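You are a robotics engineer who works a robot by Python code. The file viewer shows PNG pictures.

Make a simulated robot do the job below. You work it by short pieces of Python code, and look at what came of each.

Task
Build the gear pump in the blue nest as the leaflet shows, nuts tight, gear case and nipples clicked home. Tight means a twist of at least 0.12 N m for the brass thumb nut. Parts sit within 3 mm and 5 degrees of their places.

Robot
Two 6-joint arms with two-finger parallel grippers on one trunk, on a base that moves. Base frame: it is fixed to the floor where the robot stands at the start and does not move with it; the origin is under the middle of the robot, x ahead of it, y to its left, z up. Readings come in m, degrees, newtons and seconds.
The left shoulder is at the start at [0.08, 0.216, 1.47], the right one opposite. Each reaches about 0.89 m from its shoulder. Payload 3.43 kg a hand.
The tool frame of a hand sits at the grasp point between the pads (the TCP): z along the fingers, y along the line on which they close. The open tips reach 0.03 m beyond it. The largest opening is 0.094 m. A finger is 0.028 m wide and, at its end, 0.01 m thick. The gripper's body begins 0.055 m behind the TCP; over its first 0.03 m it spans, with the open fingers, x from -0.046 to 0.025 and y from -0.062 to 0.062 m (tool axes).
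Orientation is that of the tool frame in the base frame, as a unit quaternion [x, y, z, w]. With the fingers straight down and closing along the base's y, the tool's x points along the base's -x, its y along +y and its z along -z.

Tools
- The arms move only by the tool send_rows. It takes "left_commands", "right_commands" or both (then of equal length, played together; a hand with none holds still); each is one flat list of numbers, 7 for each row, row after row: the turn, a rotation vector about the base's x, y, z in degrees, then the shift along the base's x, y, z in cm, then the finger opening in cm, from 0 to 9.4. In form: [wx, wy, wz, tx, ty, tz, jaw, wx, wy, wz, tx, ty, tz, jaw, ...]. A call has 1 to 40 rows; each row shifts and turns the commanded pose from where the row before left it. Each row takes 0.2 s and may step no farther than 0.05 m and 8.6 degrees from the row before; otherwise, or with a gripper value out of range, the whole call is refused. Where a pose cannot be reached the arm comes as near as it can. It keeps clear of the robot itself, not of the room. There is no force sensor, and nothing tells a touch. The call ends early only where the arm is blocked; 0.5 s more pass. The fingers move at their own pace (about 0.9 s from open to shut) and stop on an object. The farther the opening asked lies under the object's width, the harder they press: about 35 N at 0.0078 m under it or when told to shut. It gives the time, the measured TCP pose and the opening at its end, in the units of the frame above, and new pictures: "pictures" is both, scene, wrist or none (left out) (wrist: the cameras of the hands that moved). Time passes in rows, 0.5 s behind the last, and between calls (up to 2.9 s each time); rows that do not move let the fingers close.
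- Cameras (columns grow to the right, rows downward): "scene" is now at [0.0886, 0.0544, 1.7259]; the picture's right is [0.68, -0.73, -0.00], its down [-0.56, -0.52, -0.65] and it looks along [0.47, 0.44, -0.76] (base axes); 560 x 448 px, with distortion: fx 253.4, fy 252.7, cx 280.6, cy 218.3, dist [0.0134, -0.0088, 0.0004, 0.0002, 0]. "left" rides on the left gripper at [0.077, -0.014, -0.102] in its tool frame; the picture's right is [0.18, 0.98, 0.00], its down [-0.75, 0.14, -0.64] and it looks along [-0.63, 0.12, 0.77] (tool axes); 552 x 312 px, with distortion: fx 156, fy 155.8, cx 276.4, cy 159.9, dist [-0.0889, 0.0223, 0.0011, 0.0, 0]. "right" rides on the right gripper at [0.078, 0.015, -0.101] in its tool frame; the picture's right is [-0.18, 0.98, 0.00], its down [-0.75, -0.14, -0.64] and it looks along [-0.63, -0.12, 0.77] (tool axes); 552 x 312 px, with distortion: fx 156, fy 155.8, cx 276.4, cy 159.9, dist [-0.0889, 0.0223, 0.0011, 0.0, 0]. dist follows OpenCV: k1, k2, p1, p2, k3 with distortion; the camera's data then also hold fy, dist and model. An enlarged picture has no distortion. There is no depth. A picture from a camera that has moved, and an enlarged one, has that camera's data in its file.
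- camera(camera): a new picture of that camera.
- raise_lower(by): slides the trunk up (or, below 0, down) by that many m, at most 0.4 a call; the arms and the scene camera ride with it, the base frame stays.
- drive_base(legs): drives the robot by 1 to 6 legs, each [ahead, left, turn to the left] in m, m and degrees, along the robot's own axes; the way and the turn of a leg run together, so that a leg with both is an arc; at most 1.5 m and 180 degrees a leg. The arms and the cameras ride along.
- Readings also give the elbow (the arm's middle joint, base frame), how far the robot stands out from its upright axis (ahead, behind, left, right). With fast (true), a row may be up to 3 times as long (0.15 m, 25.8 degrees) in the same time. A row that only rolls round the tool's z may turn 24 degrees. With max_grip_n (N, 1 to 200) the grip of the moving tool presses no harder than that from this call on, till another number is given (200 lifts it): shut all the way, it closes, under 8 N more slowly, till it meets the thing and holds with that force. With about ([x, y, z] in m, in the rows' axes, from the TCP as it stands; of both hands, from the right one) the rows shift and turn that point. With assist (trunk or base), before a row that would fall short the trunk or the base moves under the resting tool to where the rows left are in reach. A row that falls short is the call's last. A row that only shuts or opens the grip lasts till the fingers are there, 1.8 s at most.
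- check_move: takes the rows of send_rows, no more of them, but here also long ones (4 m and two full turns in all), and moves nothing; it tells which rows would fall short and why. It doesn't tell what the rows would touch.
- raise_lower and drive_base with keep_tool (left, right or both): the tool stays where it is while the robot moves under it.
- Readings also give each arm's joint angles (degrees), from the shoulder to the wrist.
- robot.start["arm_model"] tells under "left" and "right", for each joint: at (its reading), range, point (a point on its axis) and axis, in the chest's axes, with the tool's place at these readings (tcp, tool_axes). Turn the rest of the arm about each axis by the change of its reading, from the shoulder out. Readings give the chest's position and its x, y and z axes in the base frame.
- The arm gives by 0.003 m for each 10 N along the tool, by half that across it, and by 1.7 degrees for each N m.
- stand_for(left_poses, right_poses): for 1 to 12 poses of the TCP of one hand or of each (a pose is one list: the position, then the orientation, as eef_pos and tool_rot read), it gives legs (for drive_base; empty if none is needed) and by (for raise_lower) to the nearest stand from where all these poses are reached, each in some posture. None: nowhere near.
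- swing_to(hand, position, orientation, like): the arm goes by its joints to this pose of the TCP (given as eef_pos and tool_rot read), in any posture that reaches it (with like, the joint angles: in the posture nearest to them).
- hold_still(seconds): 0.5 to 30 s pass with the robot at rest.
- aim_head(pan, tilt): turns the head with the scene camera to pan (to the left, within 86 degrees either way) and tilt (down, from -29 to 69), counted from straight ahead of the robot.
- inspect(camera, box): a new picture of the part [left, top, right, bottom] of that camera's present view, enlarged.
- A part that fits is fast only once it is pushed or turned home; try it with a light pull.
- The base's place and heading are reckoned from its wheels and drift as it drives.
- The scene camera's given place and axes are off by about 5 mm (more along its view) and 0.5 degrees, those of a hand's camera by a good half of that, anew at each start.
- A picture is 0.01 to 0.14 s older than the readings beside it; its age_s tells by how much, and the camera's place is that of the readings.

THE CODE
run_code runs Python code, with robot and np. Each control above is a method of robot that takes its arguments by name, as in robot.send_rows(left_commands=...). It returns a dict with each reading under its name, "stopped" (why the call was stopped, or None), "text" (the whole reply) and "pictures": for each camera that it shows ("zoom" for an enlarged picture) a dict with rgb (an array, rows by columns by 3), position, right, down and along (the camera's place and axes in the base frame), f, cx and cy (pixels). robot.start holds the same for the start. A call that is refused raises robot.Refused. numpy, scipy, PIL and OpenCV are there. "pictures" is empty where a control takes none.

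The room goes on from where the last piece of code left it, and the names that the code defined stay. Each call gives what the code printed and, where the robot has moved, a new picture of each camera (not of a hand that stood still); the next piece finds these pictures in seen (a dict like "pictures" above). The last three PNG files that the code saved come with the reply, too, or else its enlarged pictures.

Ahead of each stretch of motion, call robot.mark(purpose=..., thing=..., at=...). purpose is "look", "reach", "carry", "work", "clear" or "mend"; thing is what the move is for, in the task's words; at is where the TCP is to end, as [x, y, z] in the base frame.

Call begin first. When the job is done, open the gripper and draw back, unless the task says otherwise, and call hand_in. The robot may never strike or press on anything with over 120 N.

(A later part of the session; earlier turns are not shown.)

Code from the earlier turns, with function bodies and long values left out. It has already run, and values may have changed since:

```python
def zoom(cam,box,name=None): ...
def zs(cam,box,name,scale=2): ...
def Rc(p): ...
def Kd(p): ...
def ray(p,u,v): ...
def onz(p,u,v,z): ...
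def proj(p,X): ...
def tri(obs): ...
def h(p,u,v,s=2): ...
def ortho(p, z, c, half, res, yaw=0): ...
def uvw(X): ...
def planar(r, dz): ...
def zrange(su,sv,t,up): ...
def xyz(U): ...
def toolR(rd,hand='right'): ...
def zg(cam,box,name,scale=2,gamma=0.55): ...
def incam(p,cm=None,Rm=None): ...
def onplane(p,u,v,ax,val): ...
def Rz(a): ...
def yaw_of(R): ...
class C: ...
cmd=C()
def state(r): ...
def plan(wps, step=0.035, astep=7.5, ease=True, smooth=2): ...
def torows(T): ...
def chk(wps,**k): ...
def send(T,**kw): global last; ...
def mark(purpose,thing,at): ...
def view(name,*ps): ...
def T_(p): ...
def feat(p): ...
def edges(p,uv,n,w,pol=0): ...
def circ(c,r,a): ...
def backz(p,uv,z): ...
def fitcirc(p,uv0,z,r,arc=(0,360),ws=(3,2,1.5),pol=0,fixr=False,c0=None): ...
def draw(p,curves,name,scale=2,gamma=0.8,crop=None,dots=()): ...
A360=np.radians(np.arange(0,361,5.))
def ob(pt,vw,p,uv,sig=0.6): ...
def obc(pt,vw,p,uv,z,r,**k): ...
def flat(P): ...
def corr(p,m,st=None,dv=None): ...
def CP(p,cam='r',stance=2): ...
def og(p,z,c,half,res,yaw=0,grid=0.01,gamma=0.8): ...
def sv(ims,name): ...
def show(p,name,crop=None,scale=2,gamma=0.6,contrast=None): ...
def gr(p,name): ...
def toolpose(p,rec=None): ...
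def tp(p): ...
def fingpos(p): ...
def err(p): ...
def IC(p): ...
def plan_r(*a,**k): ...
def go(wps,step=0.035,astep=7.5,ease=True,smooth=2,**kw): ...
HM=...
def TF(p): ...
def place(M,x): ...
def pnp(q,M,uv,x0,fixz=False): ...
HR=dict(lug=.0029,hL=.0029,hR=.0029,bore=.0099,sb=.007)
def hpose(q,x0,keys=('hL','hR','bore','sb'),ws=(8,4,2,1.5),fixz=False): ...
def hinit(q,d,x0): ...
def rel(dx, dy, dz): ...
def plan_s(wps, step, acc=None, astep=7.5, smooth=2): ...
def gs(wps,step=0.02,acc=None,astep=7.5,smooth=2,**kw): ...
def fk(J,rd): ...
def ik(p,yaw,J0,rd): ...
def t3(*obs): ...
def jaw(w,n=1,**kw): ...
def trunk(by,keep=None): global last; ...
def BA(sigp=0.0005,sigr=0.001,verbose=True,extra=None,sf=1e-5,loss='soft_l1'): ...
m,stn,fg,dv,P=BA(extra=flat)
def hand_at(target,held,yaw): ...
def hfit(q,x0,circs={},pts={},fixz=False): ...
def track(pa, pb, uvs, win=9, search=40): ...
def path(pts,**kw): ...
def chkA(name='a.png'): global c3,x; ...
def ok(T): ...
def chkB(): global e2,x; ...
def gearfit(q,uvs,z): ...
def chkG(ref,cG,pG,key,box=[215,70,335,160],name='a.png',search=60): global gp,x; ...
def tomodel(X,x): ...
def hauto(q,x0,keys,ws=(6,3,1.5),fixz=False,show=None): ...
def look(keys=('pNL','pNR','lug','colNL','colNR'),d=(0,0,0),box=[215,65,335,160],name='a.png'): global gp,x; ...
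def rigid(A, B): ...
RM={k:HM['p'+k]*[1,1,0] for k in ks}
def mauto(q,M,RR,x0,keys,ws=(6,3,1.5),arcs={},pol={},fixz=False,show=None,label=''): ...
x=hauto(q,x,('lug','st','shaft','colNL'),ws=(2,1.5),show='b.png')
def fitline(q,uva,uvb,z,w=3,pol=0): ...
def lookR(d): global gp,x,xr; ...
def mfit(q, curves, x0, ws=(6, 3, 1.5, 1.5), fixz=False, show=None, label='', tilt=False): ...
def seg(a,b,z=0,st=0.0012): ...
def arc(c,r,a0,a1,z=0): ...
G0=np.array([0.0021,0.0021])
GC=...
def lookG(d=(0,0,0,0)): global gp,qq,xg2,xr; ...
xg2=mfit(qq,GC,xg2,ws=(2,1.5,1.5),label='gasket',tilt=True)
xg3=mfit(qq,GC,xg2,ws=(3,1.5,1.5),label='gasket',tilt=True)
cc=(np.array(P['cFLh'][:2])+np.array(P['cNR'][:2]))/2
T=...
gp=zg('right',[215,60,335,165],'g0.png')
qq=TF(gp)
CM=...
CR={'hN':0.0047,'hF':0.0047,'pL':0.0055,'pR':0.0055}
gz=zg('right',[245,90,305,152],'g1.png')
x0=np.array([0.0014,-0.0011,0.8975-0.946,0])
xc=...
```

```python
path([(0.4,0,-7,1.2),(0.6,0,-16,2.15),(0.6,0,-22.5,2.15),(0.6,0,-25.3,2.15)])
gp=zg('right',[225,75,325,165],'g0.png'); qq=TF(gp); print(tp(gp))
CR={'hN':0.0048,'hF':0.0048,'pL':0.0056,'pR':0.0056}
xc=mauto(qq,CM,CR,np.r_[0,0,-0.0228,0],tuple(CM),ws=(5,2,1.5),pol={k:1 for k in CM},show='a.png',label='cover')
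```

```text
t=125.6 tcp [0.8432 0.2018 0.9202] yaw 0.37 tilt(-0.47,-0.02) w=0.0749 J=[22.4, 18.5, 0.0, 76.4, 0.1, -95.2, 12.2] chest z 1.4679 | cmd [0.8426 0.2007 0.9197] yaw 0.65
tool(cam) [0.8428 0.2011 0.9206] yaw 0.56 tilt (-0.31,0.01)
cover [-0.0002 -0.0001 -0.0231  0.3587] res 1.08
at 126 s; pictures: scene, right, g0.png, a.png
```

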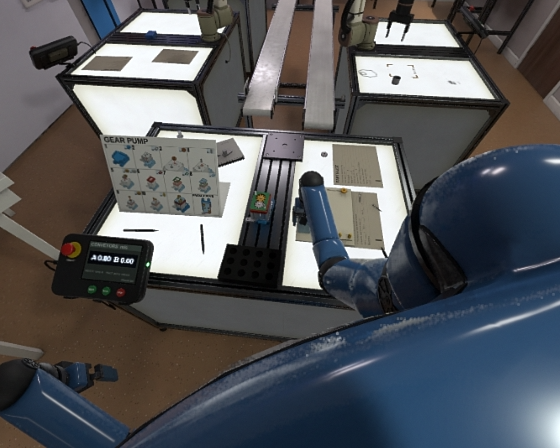

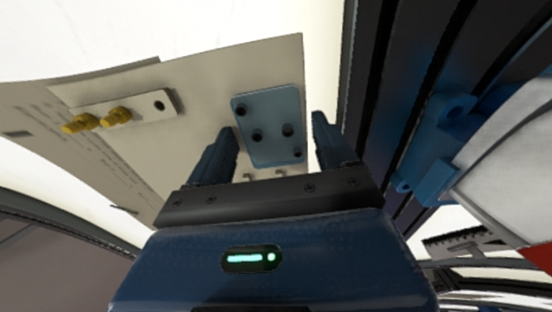

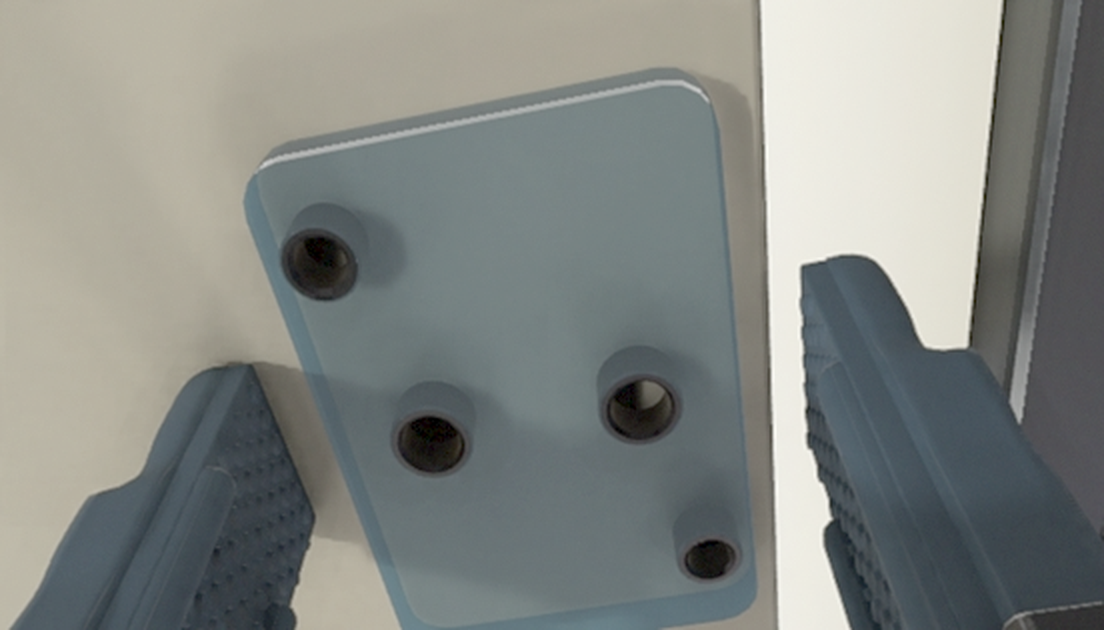

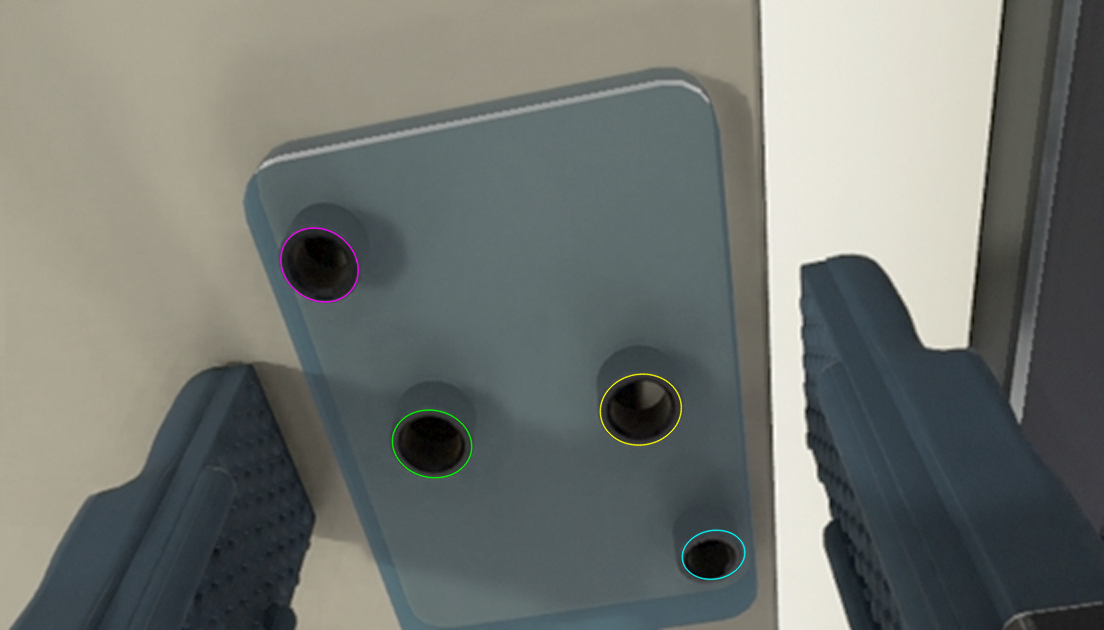

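```python
jaw(0,max_grip_n=30)
gp=zg('right',[225,75,325,165],'g0.png'); qq=TF(gp); print(tp(gp))
gz=zg('right',[240,100,305,160],'g1.png')
```

```text
t=127.0 tcp [0.8421 0.2022 0.9208] yaw 0.37 tilt(0.11,-0.02) w=0.0575 J=[22.3, 18.1, 0.0, 76.9, 0.0, -94.8, 12.3] chest z 1.4679 | cmd [0.8426 0.2007 0.9197] yaw 0.65
tool(cam) [0.8406 0.2016 0.9205] yaw 0.51 tilt (0.30,-0.01)
at 127 s; pictures: scene, right, g0.png, g1.png
```

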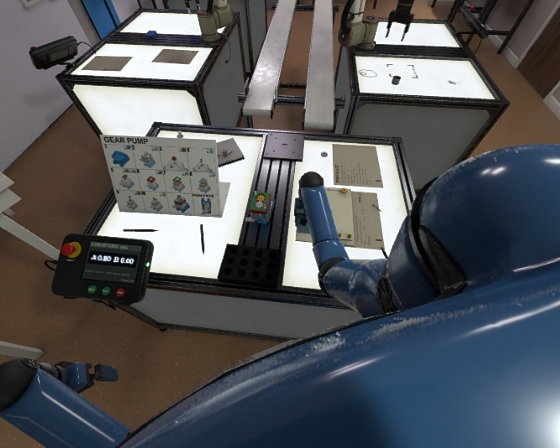

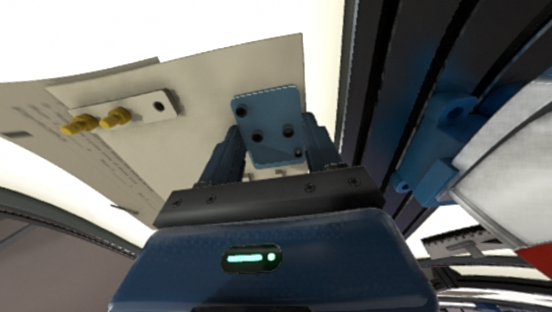

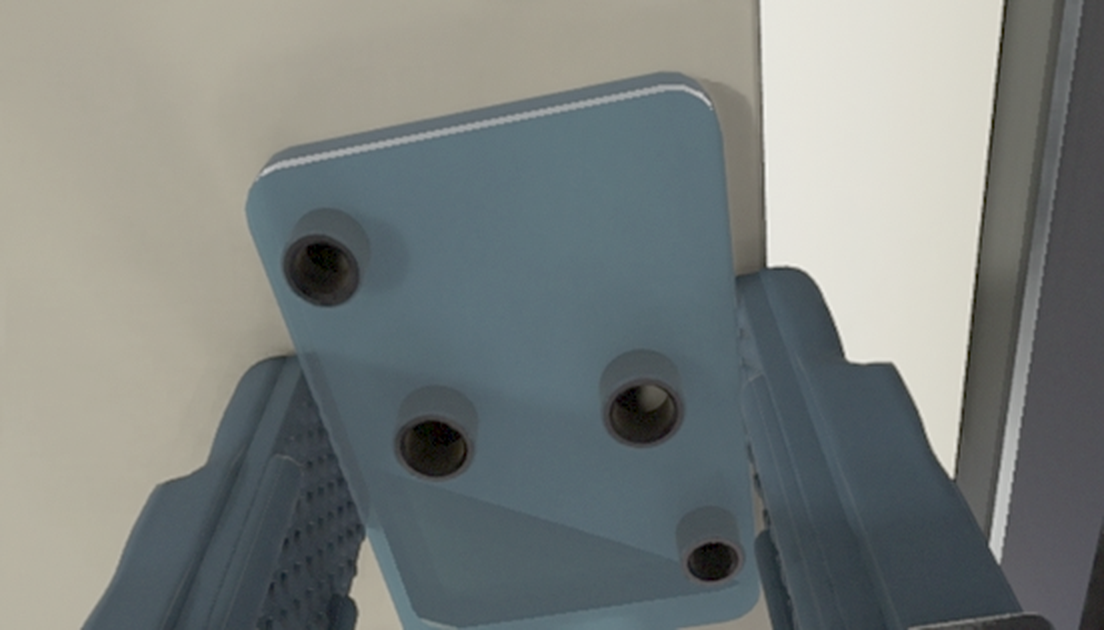

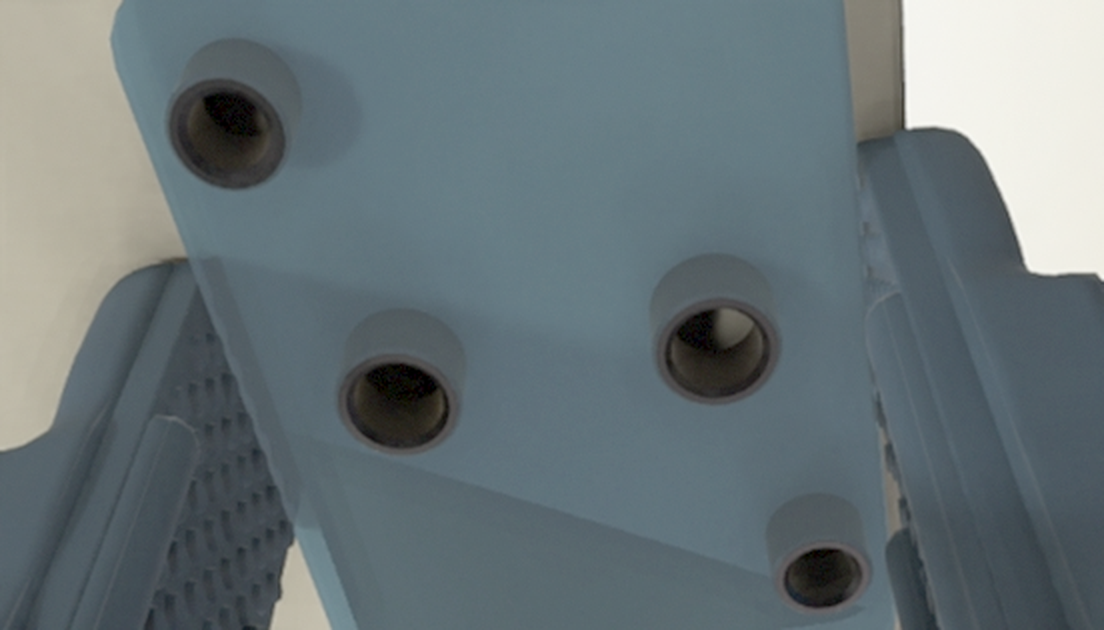

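```python
CRi={'hN':0.0040,'hF':0.0040,'pL':0.0048,'pR':0.0048}
def coverfit(q,x0,show=None,fixz=False):
    return mauto(q,CM,CRi,x0,tuple(CM),ws=(2.5,2,1.5),pol={k:1 for k in CM},show=show,label='cover',fixz=fixz)
xc=coverfit(TF(gz),xc+np.r_[0.001,0,0,0],show='a.png')
for k in CM:
    c=place(CM[k],xc)[0]
    f=fitcirc(TF(gz),None,c[2],CRi[k],c0=c,ws=(2,2,1.5),pol=1); print(k,(f['c']-c)*1000,f['r']*1000,f['res'])
# where the cover's centre must go: from the last look at the nest
print(xg3)
Gc=np.array([0.8496,0.3727,1.0383])+Rz(85.96)@place(np.r_[G0,0],xg3)[0]; Gy=85.96+xg3[3]; print(Gc,Gy)
```

```text
cover [ 0.0014 -0.0001 -0.0239  0.223 ] res 1.60
hN [ 0.0578 -0.221   0.    ] 4.241504290793882 0.3869551952751408
hF [0.182  0.0728 0.    ] 3.9585872848398527 0.18940004217002304
pL [-0.1397  0.0894  0.    ] 4.822406798367748 0.084703949653851
pR [-0.166  -0.2554  0.    ] 4.752670988465807 0.22894290951885457
[ -0.0025   0.0021  -0.0278 -89.6776   0.1403   0.0822]
[0.8495 0.3723 1.0105] -3.717557590911184
at 127 s; pictures: a.png
```

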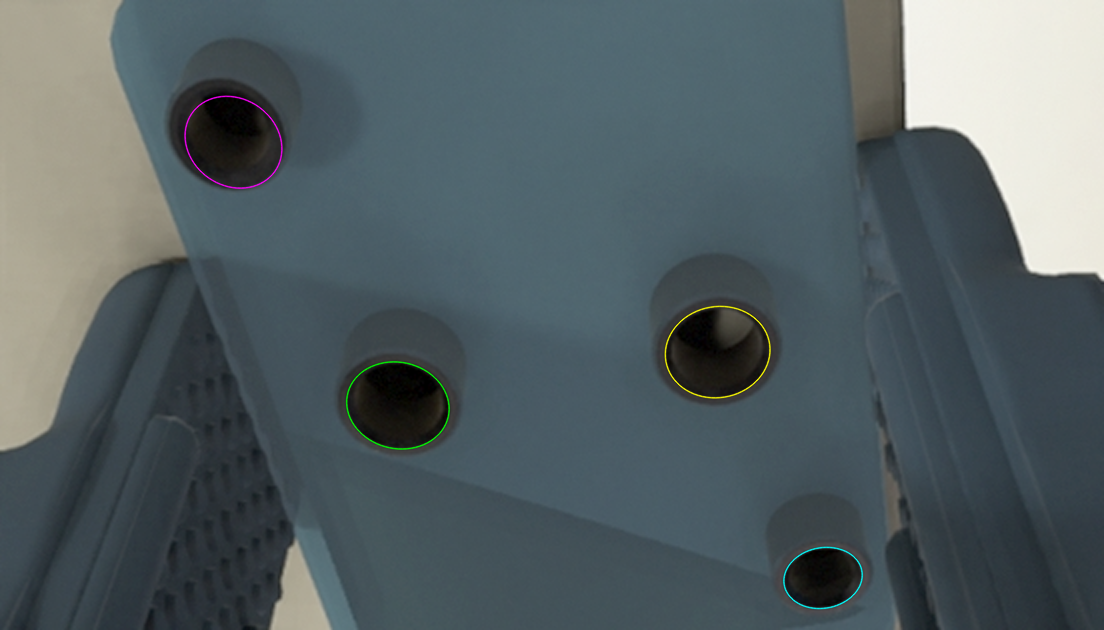

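```python
CRi={'hN':0.0049,'hF':0.0040,'pL':0.0048,'pR':0.0048}
xc=coverfit(TF(gz),np.r_[0.0008,0,-0.0233,0.2],show='a.png')
for k in CM:
    c=place(CM[k],xc)[0]
    f=fitcirc(TF(gz),None,c[2],CRi[k],c0=c,ws=(2,2,1.5),pol=1); print(k,(f['c']-c)*1000,f['r']*1000,f['res'])
yawH=Gy-xc[3]; tgt=hand_at(Gc,xc,yawH)+np.array([0.0005,-0.0006]); print(tgt,yawH)
T=plan_s([(cmd.p[0],cmd.p[1],0.95,None,None),(0.846,0.235,1.015,-1,None),(0.850,0.295,1.066,-3,None),(tgt[0],tgt[1],1.071,yawH,None),(tgt[0],tgt[1],1.066,yawH,None)],0.02,0.22)
print(len(T),ok(T)); print(np.round(T,4))
```

```text
cover [ 0.0005 -0.     -0.0228  0.0915] res 0.33
hN [-0.106  -0.0396  0.    ] 4.751170009084782 0.040424543233465254
hF [0.0671 0.0115 0.    ] 3.9247019342818215 0.1861903244410229
pL [0.0066 0.0243 0.    ] 4.780499847629474 0.08432323795377632
pR [ 0.0492 -0.0588  0.    ] 4.7112770617040205 0.22855611498488043
[0.8495 0.3718] -3.809021848197306
18 True
[[ 0.8426  0.2007  0.9197  0.65    0.    ]
 [ 0.8426  0.2007  0.924   0.65    0.    ]
 [ 0.8426  0.2007  0.9325  0.65    0.    ]
 [ 0.8427  0.2014  0.9453  0.6147  0.    ]
 [ 0.8432  0.2068  0.9615  0.3577  0.    ]
 [ 0.8441  0.2158  0.9787 -0.0774  0.    ]
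 [ 0.845   0.2251  0.9957 -0.516   0.    ]
 [ 0.8459  0.2361  1.0117 -0.976   0.    ]
 [ 0.8469  0.2489  1.0262 -1.4557  0.    ]
 [ 0.8479  0.2634  1.0391 -1.9468  0.    ]
 [ 0.8489  0.2784  1.0514 -2.434   0.    ]
 [ 0.8495  0.2953  1.061  -2.8563  0.    ]
 [ 0.8498  0.3139  1.0665 -3.1781  0.    ]
 [ 0.8497  0.3332  1.0685 -3.4024  0.    ]
 [ 0.8496  0.3503  1.0696 -3.5822  0.    ]
 [ 0.8495  0.3631  1.0704 -3.7171  0.    ]
 [ 0.8495  0.3713  1.0702 -3.8044  0.    ]
 [ 0.8495  0.3718  1.066  -3.809   0.    ]]
at 127 s; pictures: scene, a.png
```

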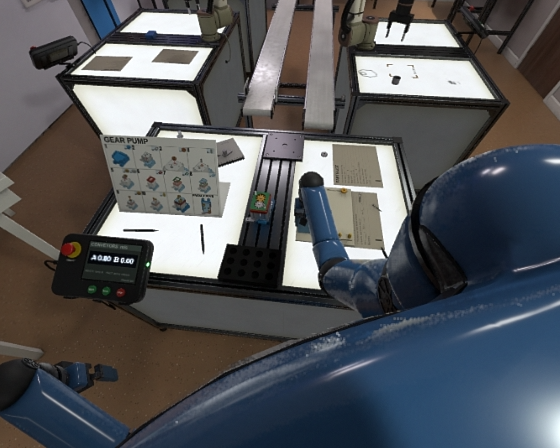

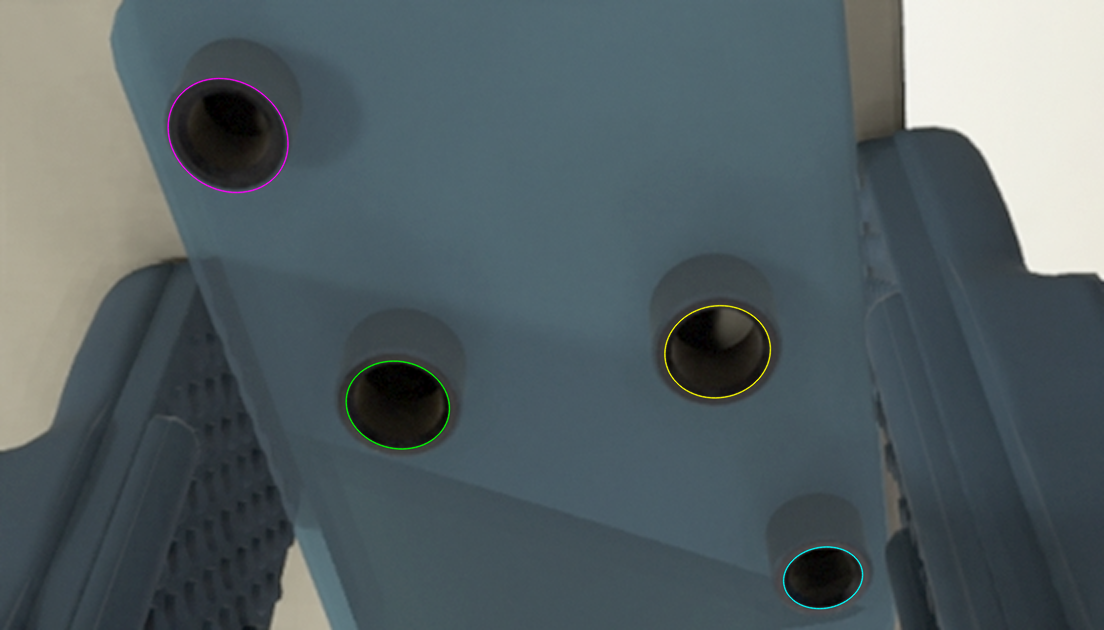

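```python
mark('carry','blue cover',[tgt[0],tgt[1],1.0405])
send(T)
gp=zg('right',[215,55,335,170],'g0.png'); qq=TF(gp); print(tp(gp))
gz=zg('right',[235,85,310,160],'g1.png')
xc=coverfit(TF(gz),xc)
```

```text
t=131.0 tcp [0.849 0.372 1.066] yaw -3.61 tilt(-0.06,0.25) w=0.0577 J=[4.5, 33.4, 0.0, 79.0, 0.2, -112.3, 34.2] chest z 1.4679 | cmd [0.8495 0.3718 1.066 ] yaw -3.81
tool(cam) [0.8472 0.3715 1.0657] yaw -3.65 tilt (-0.00,0.09)
cover [ 0.0003 -0.0001 -0.0227  0.225 ] res 0.30
at 131 s; pictures: scene, right, g0.png, g1.png
```

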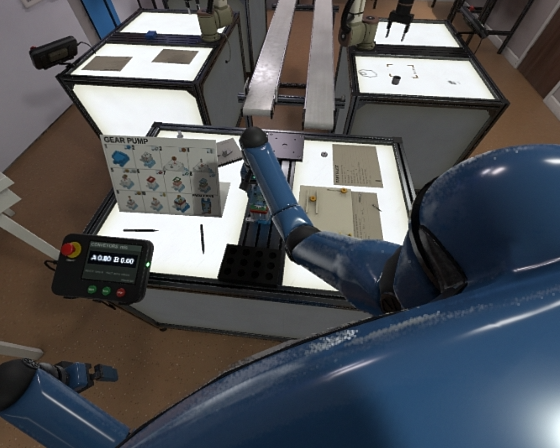

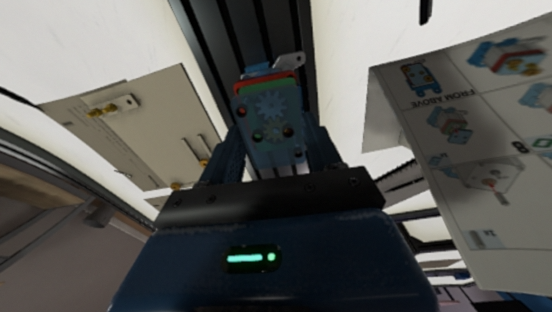

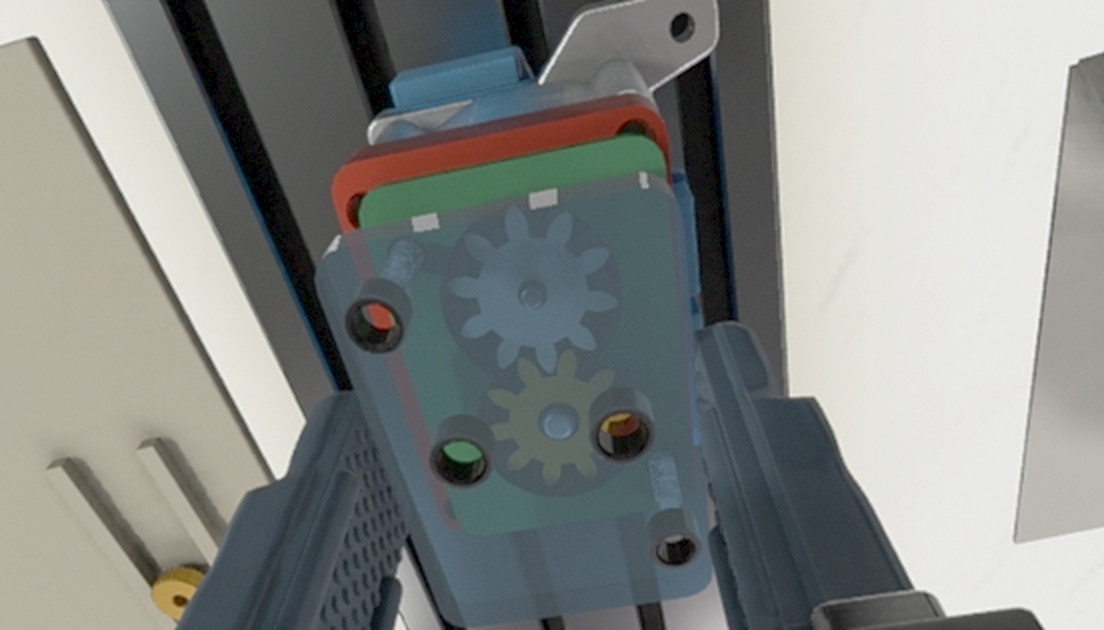

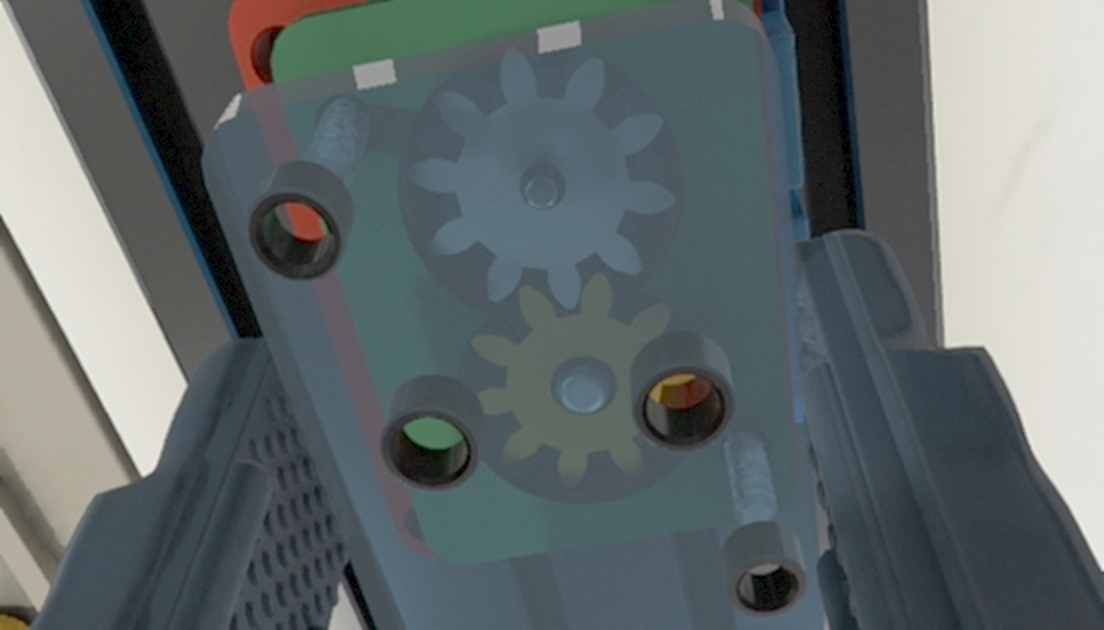

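```python
print({k:np.round(v*1000,1) for k,v in HM.items()},HR)
print(x)
def cyl(q,c,r,z0,z1):
    # two silhouette lines of an upright cylinder, each with the cylinder on a known side
    d=np.array(c[:2])-q['position'][:2]; L=np.linalg.norm(d); d/=L; n=np.array([-d[1],d[0]]); s=r/L
    out=[]
    for sg in(1,-1):
        p=np.array(c[:2])+r*(sg*np.sqrt(1-s*s)*n-s*d); zz=np.linspace(z0,z1,14); out.append(np.c_[np.tile(p,(14,1)),zz])
    return out
tpv=np.array([0.8472,0.3715,1.0657]); yw=-3.65
xs0=np.r_[Rz(-yw)@(np.r_[Gc[:2],1.0075]-tpv),Gy-yw]; print(xs0)   # frame centred between the studs, z at the case top
SM={k:RM[k]-np.r_[G0,0] for k in RM}
q1=TF(gz)
cv=[]
for k in('sN','sF'):
    c=place(SM[k],xs0)[0]; cv+=cyl(q1,c,0.003,xs0[2]+0.002,c[2])
cv+=[circ(place([-0.015,0,0.001],xs0)[0],0.002,A360),circ(place([0.015,0,0.001],xs0)[0],0.003,A360)]
cv+=[circ(place(SM[k]+[0,0,0.002],xs0)[0],0.0185,A360) for k in('bN','bF')]
draw(q1,cv,'a.png',gamma=.55)
```

```text
{'pNL': array([-36.7,  26. ,   6.3]), 'pNR': array([-33.8, -25.7,   6. ]), 'pFR': array([ 36.6, -26.1,   5.6]), 'bore': array([17.5,  2. , -0.1]), 'sb': array([-12.4,   1.9,   0.2]), 'st': array([-12.5,   1.9,  14.6]), 'hL': array([-2.5, 18.9, -0. ]), 'hR': array([ 13.5, -22.1,  -0.1]), 'lug': array([-45.6,  42. , -39.9]), 'cFL': array([36.5, 25.2, -0. ]), 'colNL': array([-36.6,  26. ,   0. ]), 'colNR': array([-33.6, -26. ,   0. ]), 'shaft': array([17.6,  1.9, 14.1])} {'lug': np.float64(0.002739273571168628), 'hL': 0.0029, 'hR': 0.0029, 'bore': 0.00995, 'sb': 0.007, 'pNL': np.float64(0.002223983850260983), 'pNR': np.float64(0.0026214768837408693), 'pFR': 0.0025, 'colNL': np.float64(0.006212108805360996), 'colNR': np.float64(0.006151684223037991), 'st': np.float64(0.0018961351445189653), 'shaft': 0.003}
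[ 0.0009 -0.0009 -0.0348 -0.4435]
[ 0.0023  0.001  -0.0582 -0.0676]
at 131 s; pictures: a.png
```

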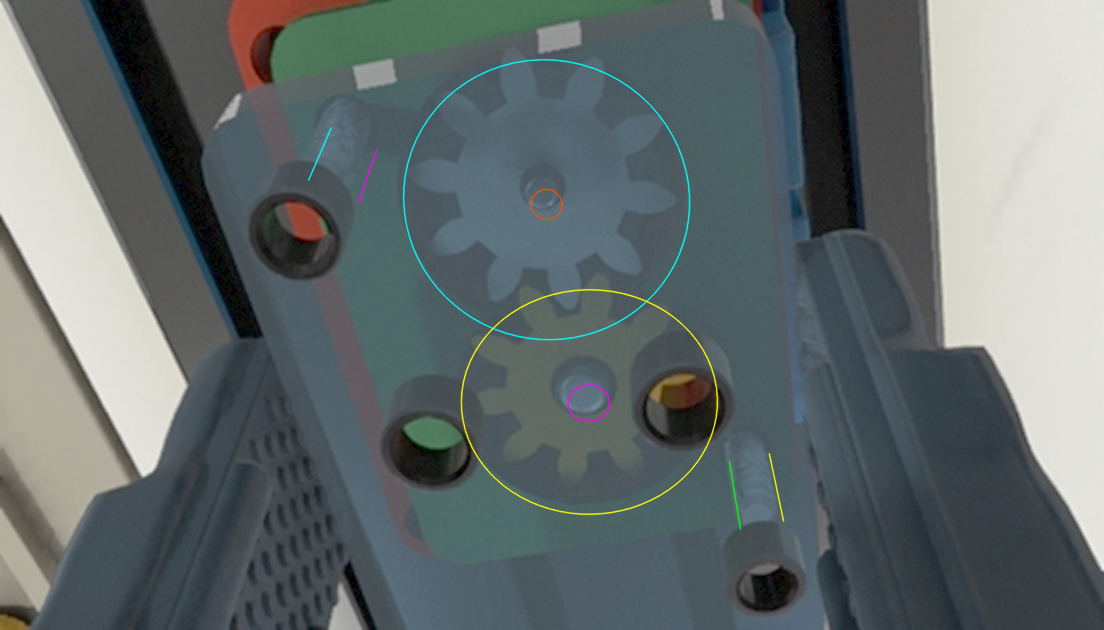

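```python
def studfit(q,x0,show=None,zs=(0.004,0.015),fixz=True,ws=(4,2,1.5),extra=True):
    x=np.array(x0,float)
    for it in range(2):
        cv=[]
        for k in('sN','sF'):
            c=place(SM[k],x)[0]; Ls=cyl(q,c,0.0029,x[2]+zs[0],x[2]+zs[1])
            for L in Ls:
                M=(L-x[:3])@Rz(x[3]); uv=proj(q,L); t_=uv[-1]-uv[0]; n=np.array([t_[1],-t_[0]])
                ce=proj(q,np.r_[c[:2],L[0,2]])[0]; cv.append((M,1 if (ce-uv[0])@n>0 else -1))
        x=mfit(q,cv,x,ws=ws if it==0 else (1.5,1.5),fixz=fixz,show=show,label='studs')
    return x
xh=hauto(qq,np.r_[place(np.r_[-G0,-0.013],xs0+[-0.0017,-0.0008,0,0])[0],0],('lug','st','shaft'),ws=(3,2,1.5),show='b.png')
print('centre from housing',place(np.r_[G0,0.013],xh)*1000)
xs=studfit(q1,np.r_[place(np.r_[G0,0.013],xh)[0],xh[3]],show='a.png')
```

```text
housing [-0.0021 -0.0016 -0.0719 -0.4875] res 0.63
centre from housing [[  0.0557   0.4803 -58.8546]]
studs [-0.0005  0.0011 -0.0589 -1.4269] res 0.12
studs [-0.0005  0.0011 -0.0589 -1.3948] res 0.14
at 131 s; pictures: b.png, a.png
```

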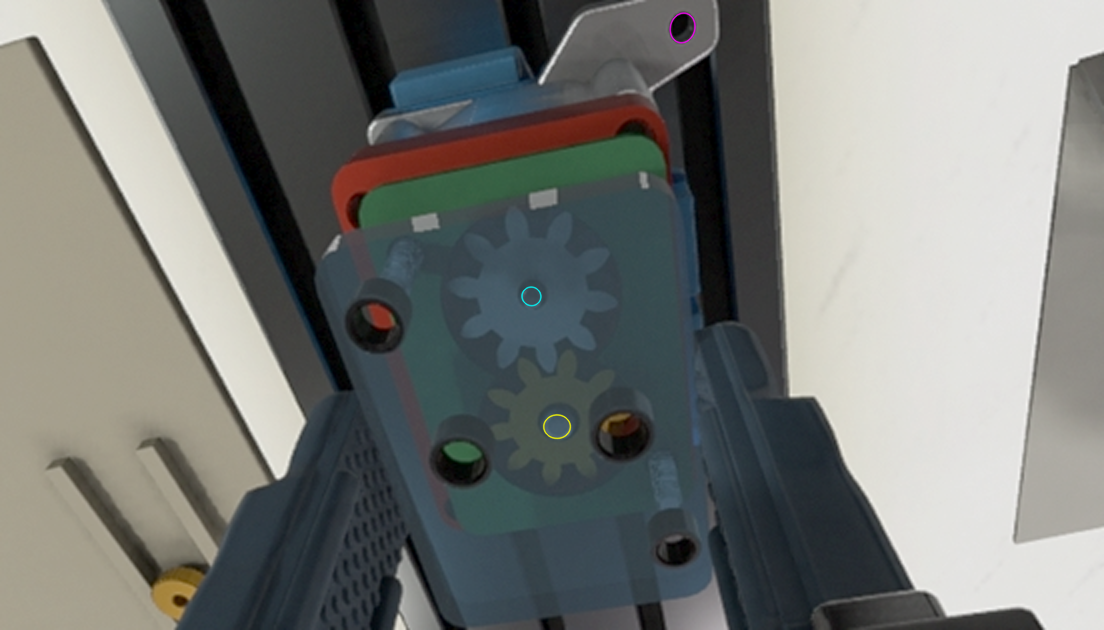

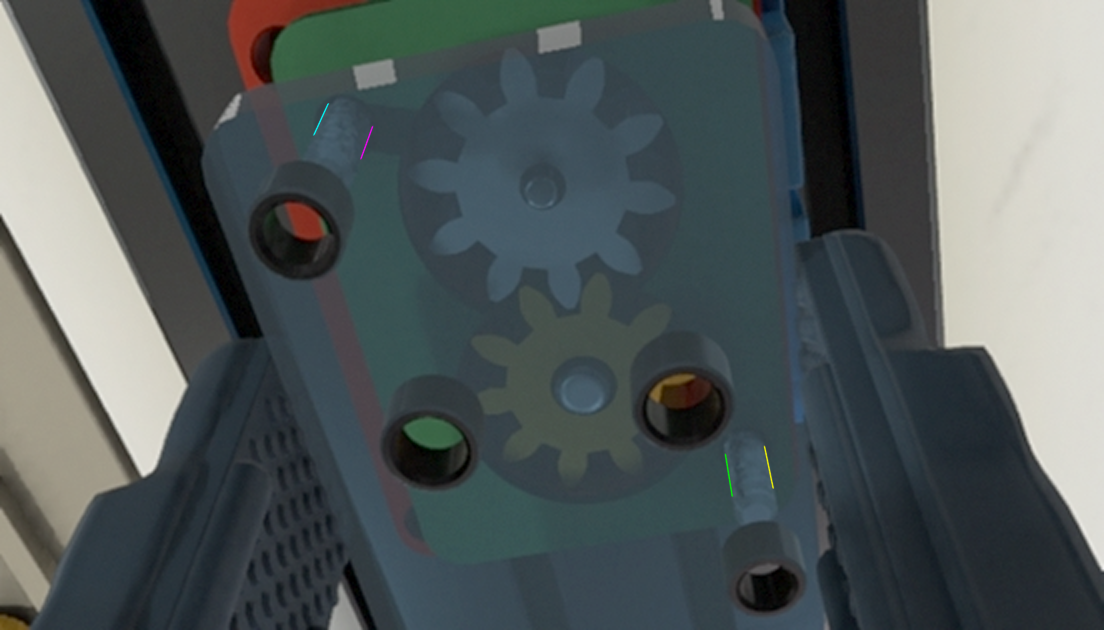

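```python
def lookC(d):
    global xh,xc,gp,qq,gz,xs
    gp=zoom('right',[215,55,335,170]); qq=TF(gp); print(tp(gp))
    gz=zg('right',[235,85,310,160],'g1.png'); q1=TF(gz)
    xc=coverfit(q1,xc)
    xh=hauto(qq,xh-np.r_[np.array(d[:3])/1000,d[3]],('lug','st','shaft'),ws=(4,2,1.5),show='b.png')
    ce=place(np.r_[G0,0.013],xh)[0]
    print('studs - cover',(ce-xc[:3])*1000,xh[3]-xc[3],' stud tip to cover bottom',(xc[2]-0.008-ce[2]-0.0194)*1000)
    return ce
path([(-0.1,0.6,-3,-0.6),(-0.1,0.6,-6,-0.6),(-0.1,0.6,-7.3,-0.6)])
ce=lookC((-0.1,0.7,-7.3,-0.6))
xs=studfit(TF(gz),np.r_[ce,xh[3]],zs=(0.003,0.010),show='a.png')
```

```text
t=131.9 tcp [0.8501 0.3731 1.0598] yaw -4.55 tilt(-0.08,0.14) w=0.0577 J=[4.5, 33.3, 0.0, 78.0, 0.2, -111.2, 35.1] chest z 1.4679 | cmd [0.8494 0.3724 1.0587] yaw -4.41
tool(cam) [0.8493 0.372  1.06  ] yaw -4.50 tilt (-0.06,0.11)
cover [ 0.0003 -0.0001 -0.0226  0.2244] res 0.31
housing [-0.0027 -0.0021 -0.065   0.3517] res 0.62
studs - cover [ -0.9591   0.0462 -29.342 ] 0.12729613150400673  stud tip to cover bottom 1.942000965248613
studs [-0.0008  0.0004 -0.052  -0.2122] res 0.16
studs [-0.0009  0.0004 -0.052  -0.2999] res 0.16
at 132 s; pictures: scene, right, g1.png, b.png, a.png
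```

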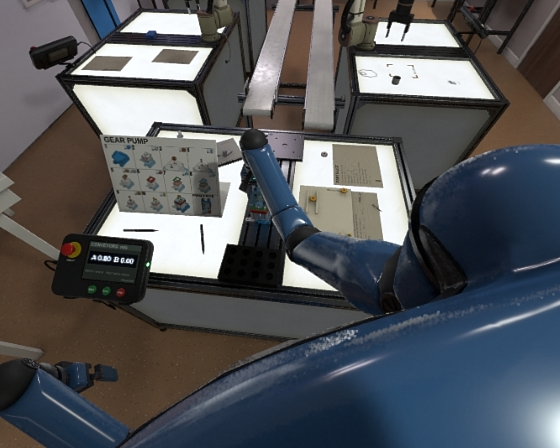

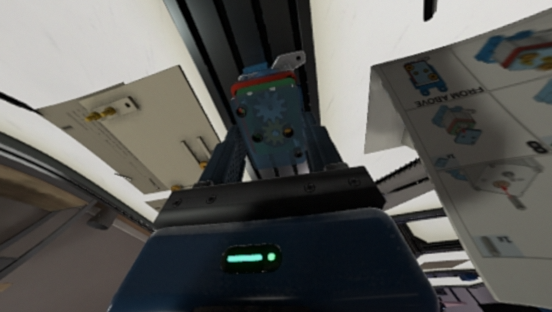

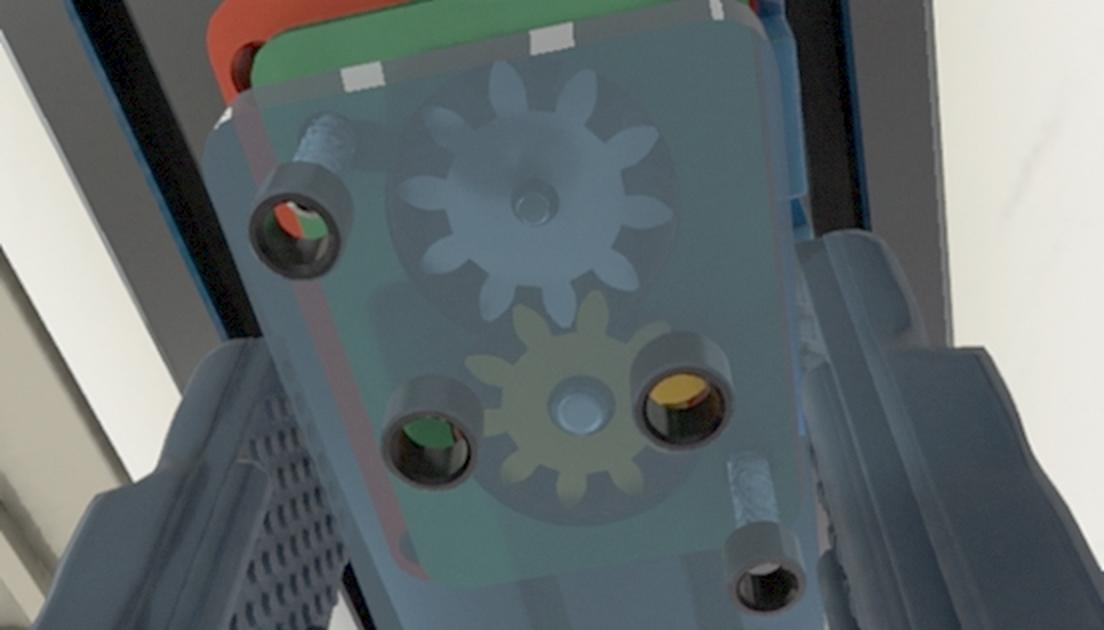

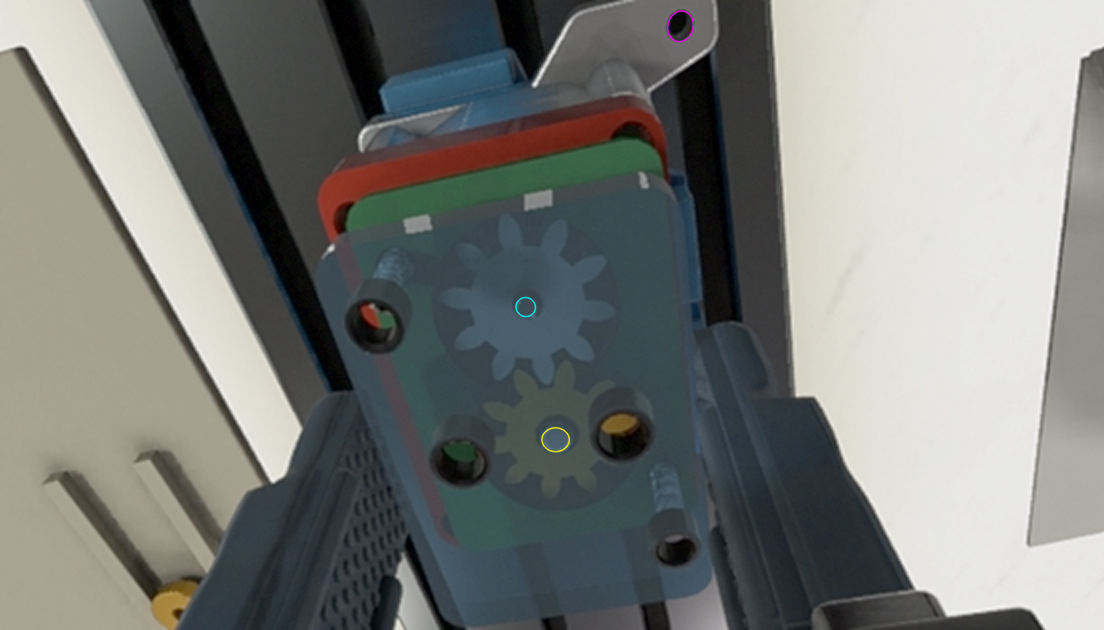

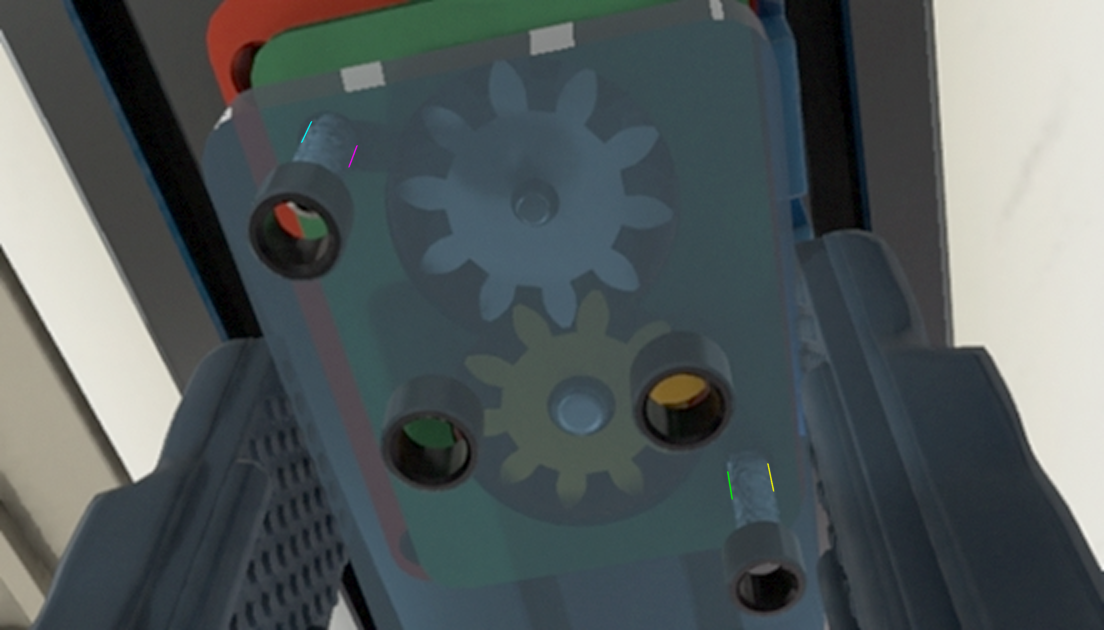

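```python
path([(-0.7,0.2,-0.8),(-0.7,0.2,-2),(-0.7,0.2,-4),(-0.7,0.2,-6.5)])
ce=lookC((-0.8,0.2,-6.5,0))
```

```text
t=133.0 tcp [0.8482 0.3736 1.0519] yaw -4.55 tilt(-0.08,0.14) w=0.0577 J=[4.4, 32.8, 0.0, 77.3, 0.2, -110.1, 35.1] chest z 1.4679 | cmd [0.8487 0.3726 1.0522] yaw -4.41
tool(cam) [0.8475 0.3724 1.0511] yaw -4.35 tilt (-0.09,0.08)
cover [ 0.0003 -0.0001 -0.0226  0.2282] res 0.19
housing [-0.0017 -0.0023 -0.0573  0.3382] res 0.51
studs - cover [  0.0907  -0.1533 -21.758 ] 0.11008344745286155  stud tip to cover bottom -5.641952191795717
at 133 s; pictures: scene, right, g1.png, b.png
```

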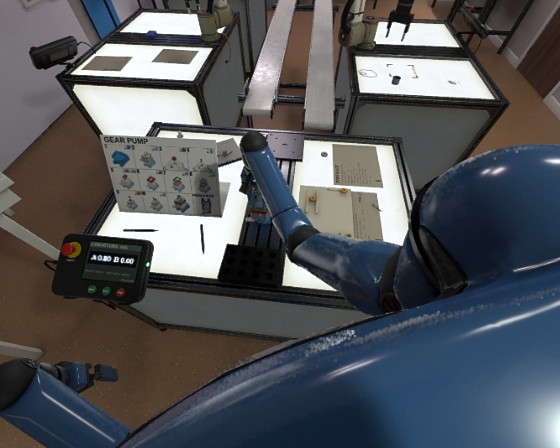

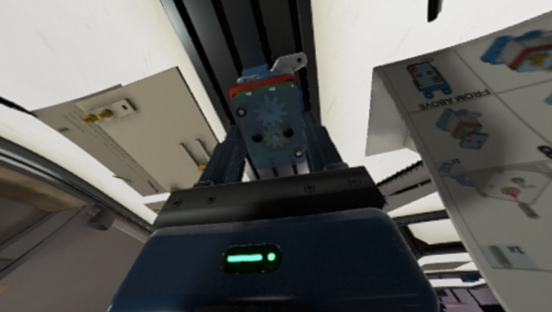

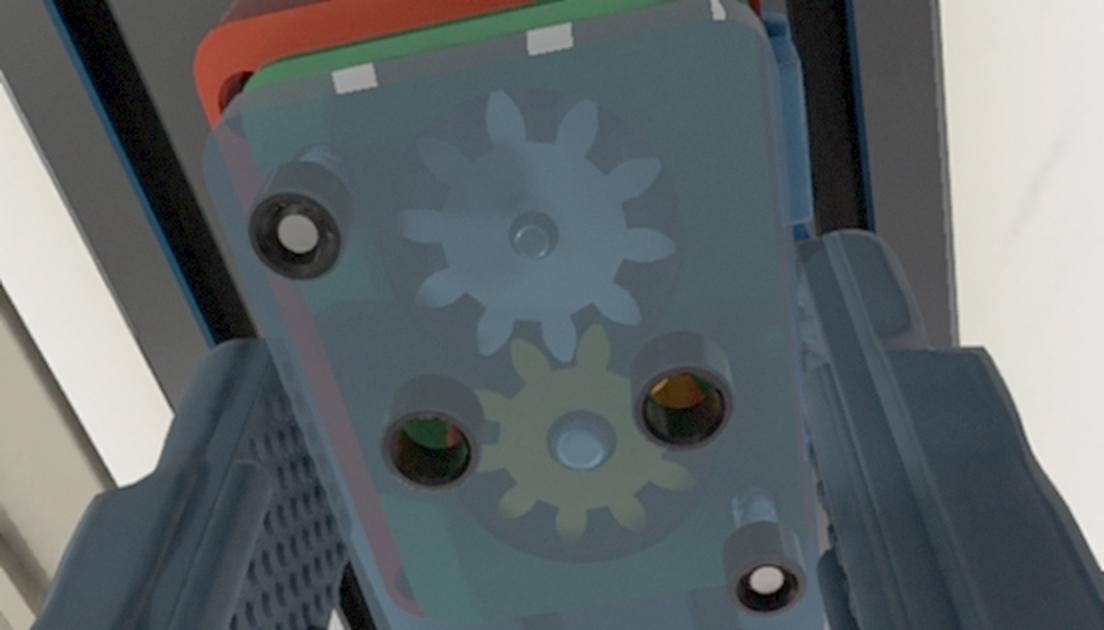

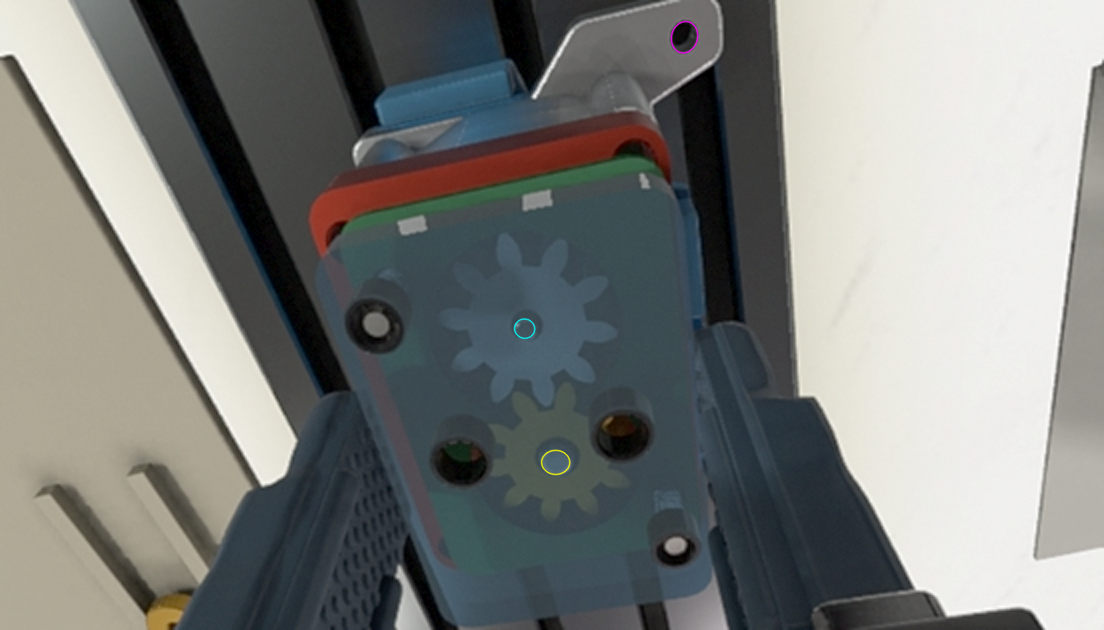

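```python
path([(0,0,-3),(0,0,-7),(0,0,-10),(0,0,-12),(0,0,-13)])
ce=lookC((0,0,-12,0))
```

```text
t=134.2 tcp [0.8495 0.3737 1.0406] yaw -4.55 tilt(0.03,0.11) w=0.0577 J=[4.4, 32.5, 0.0, 75.8, 0.1, -108.2, 35.1] chest z 1.4679 | cmd [0.8487 0.3726 1.0392] yaw -4.41
tool(cam) [0.848  0.3734 1.0407] yaw -4.39 tilt (0.04,0.09)
cover [ 0.0005 -0.0001 -0.0231  0.4082] res 1.02
housing [-0.002  -0.0025 -0.0464  0.3886] res 0.69
studs - cover [ -0.38    -0.28   -10.2708] -0.019680604572310245  stud tip to cover bottom -17.129175376356596
at 134 s; pictures: scene, right, g1.png, b.png
```

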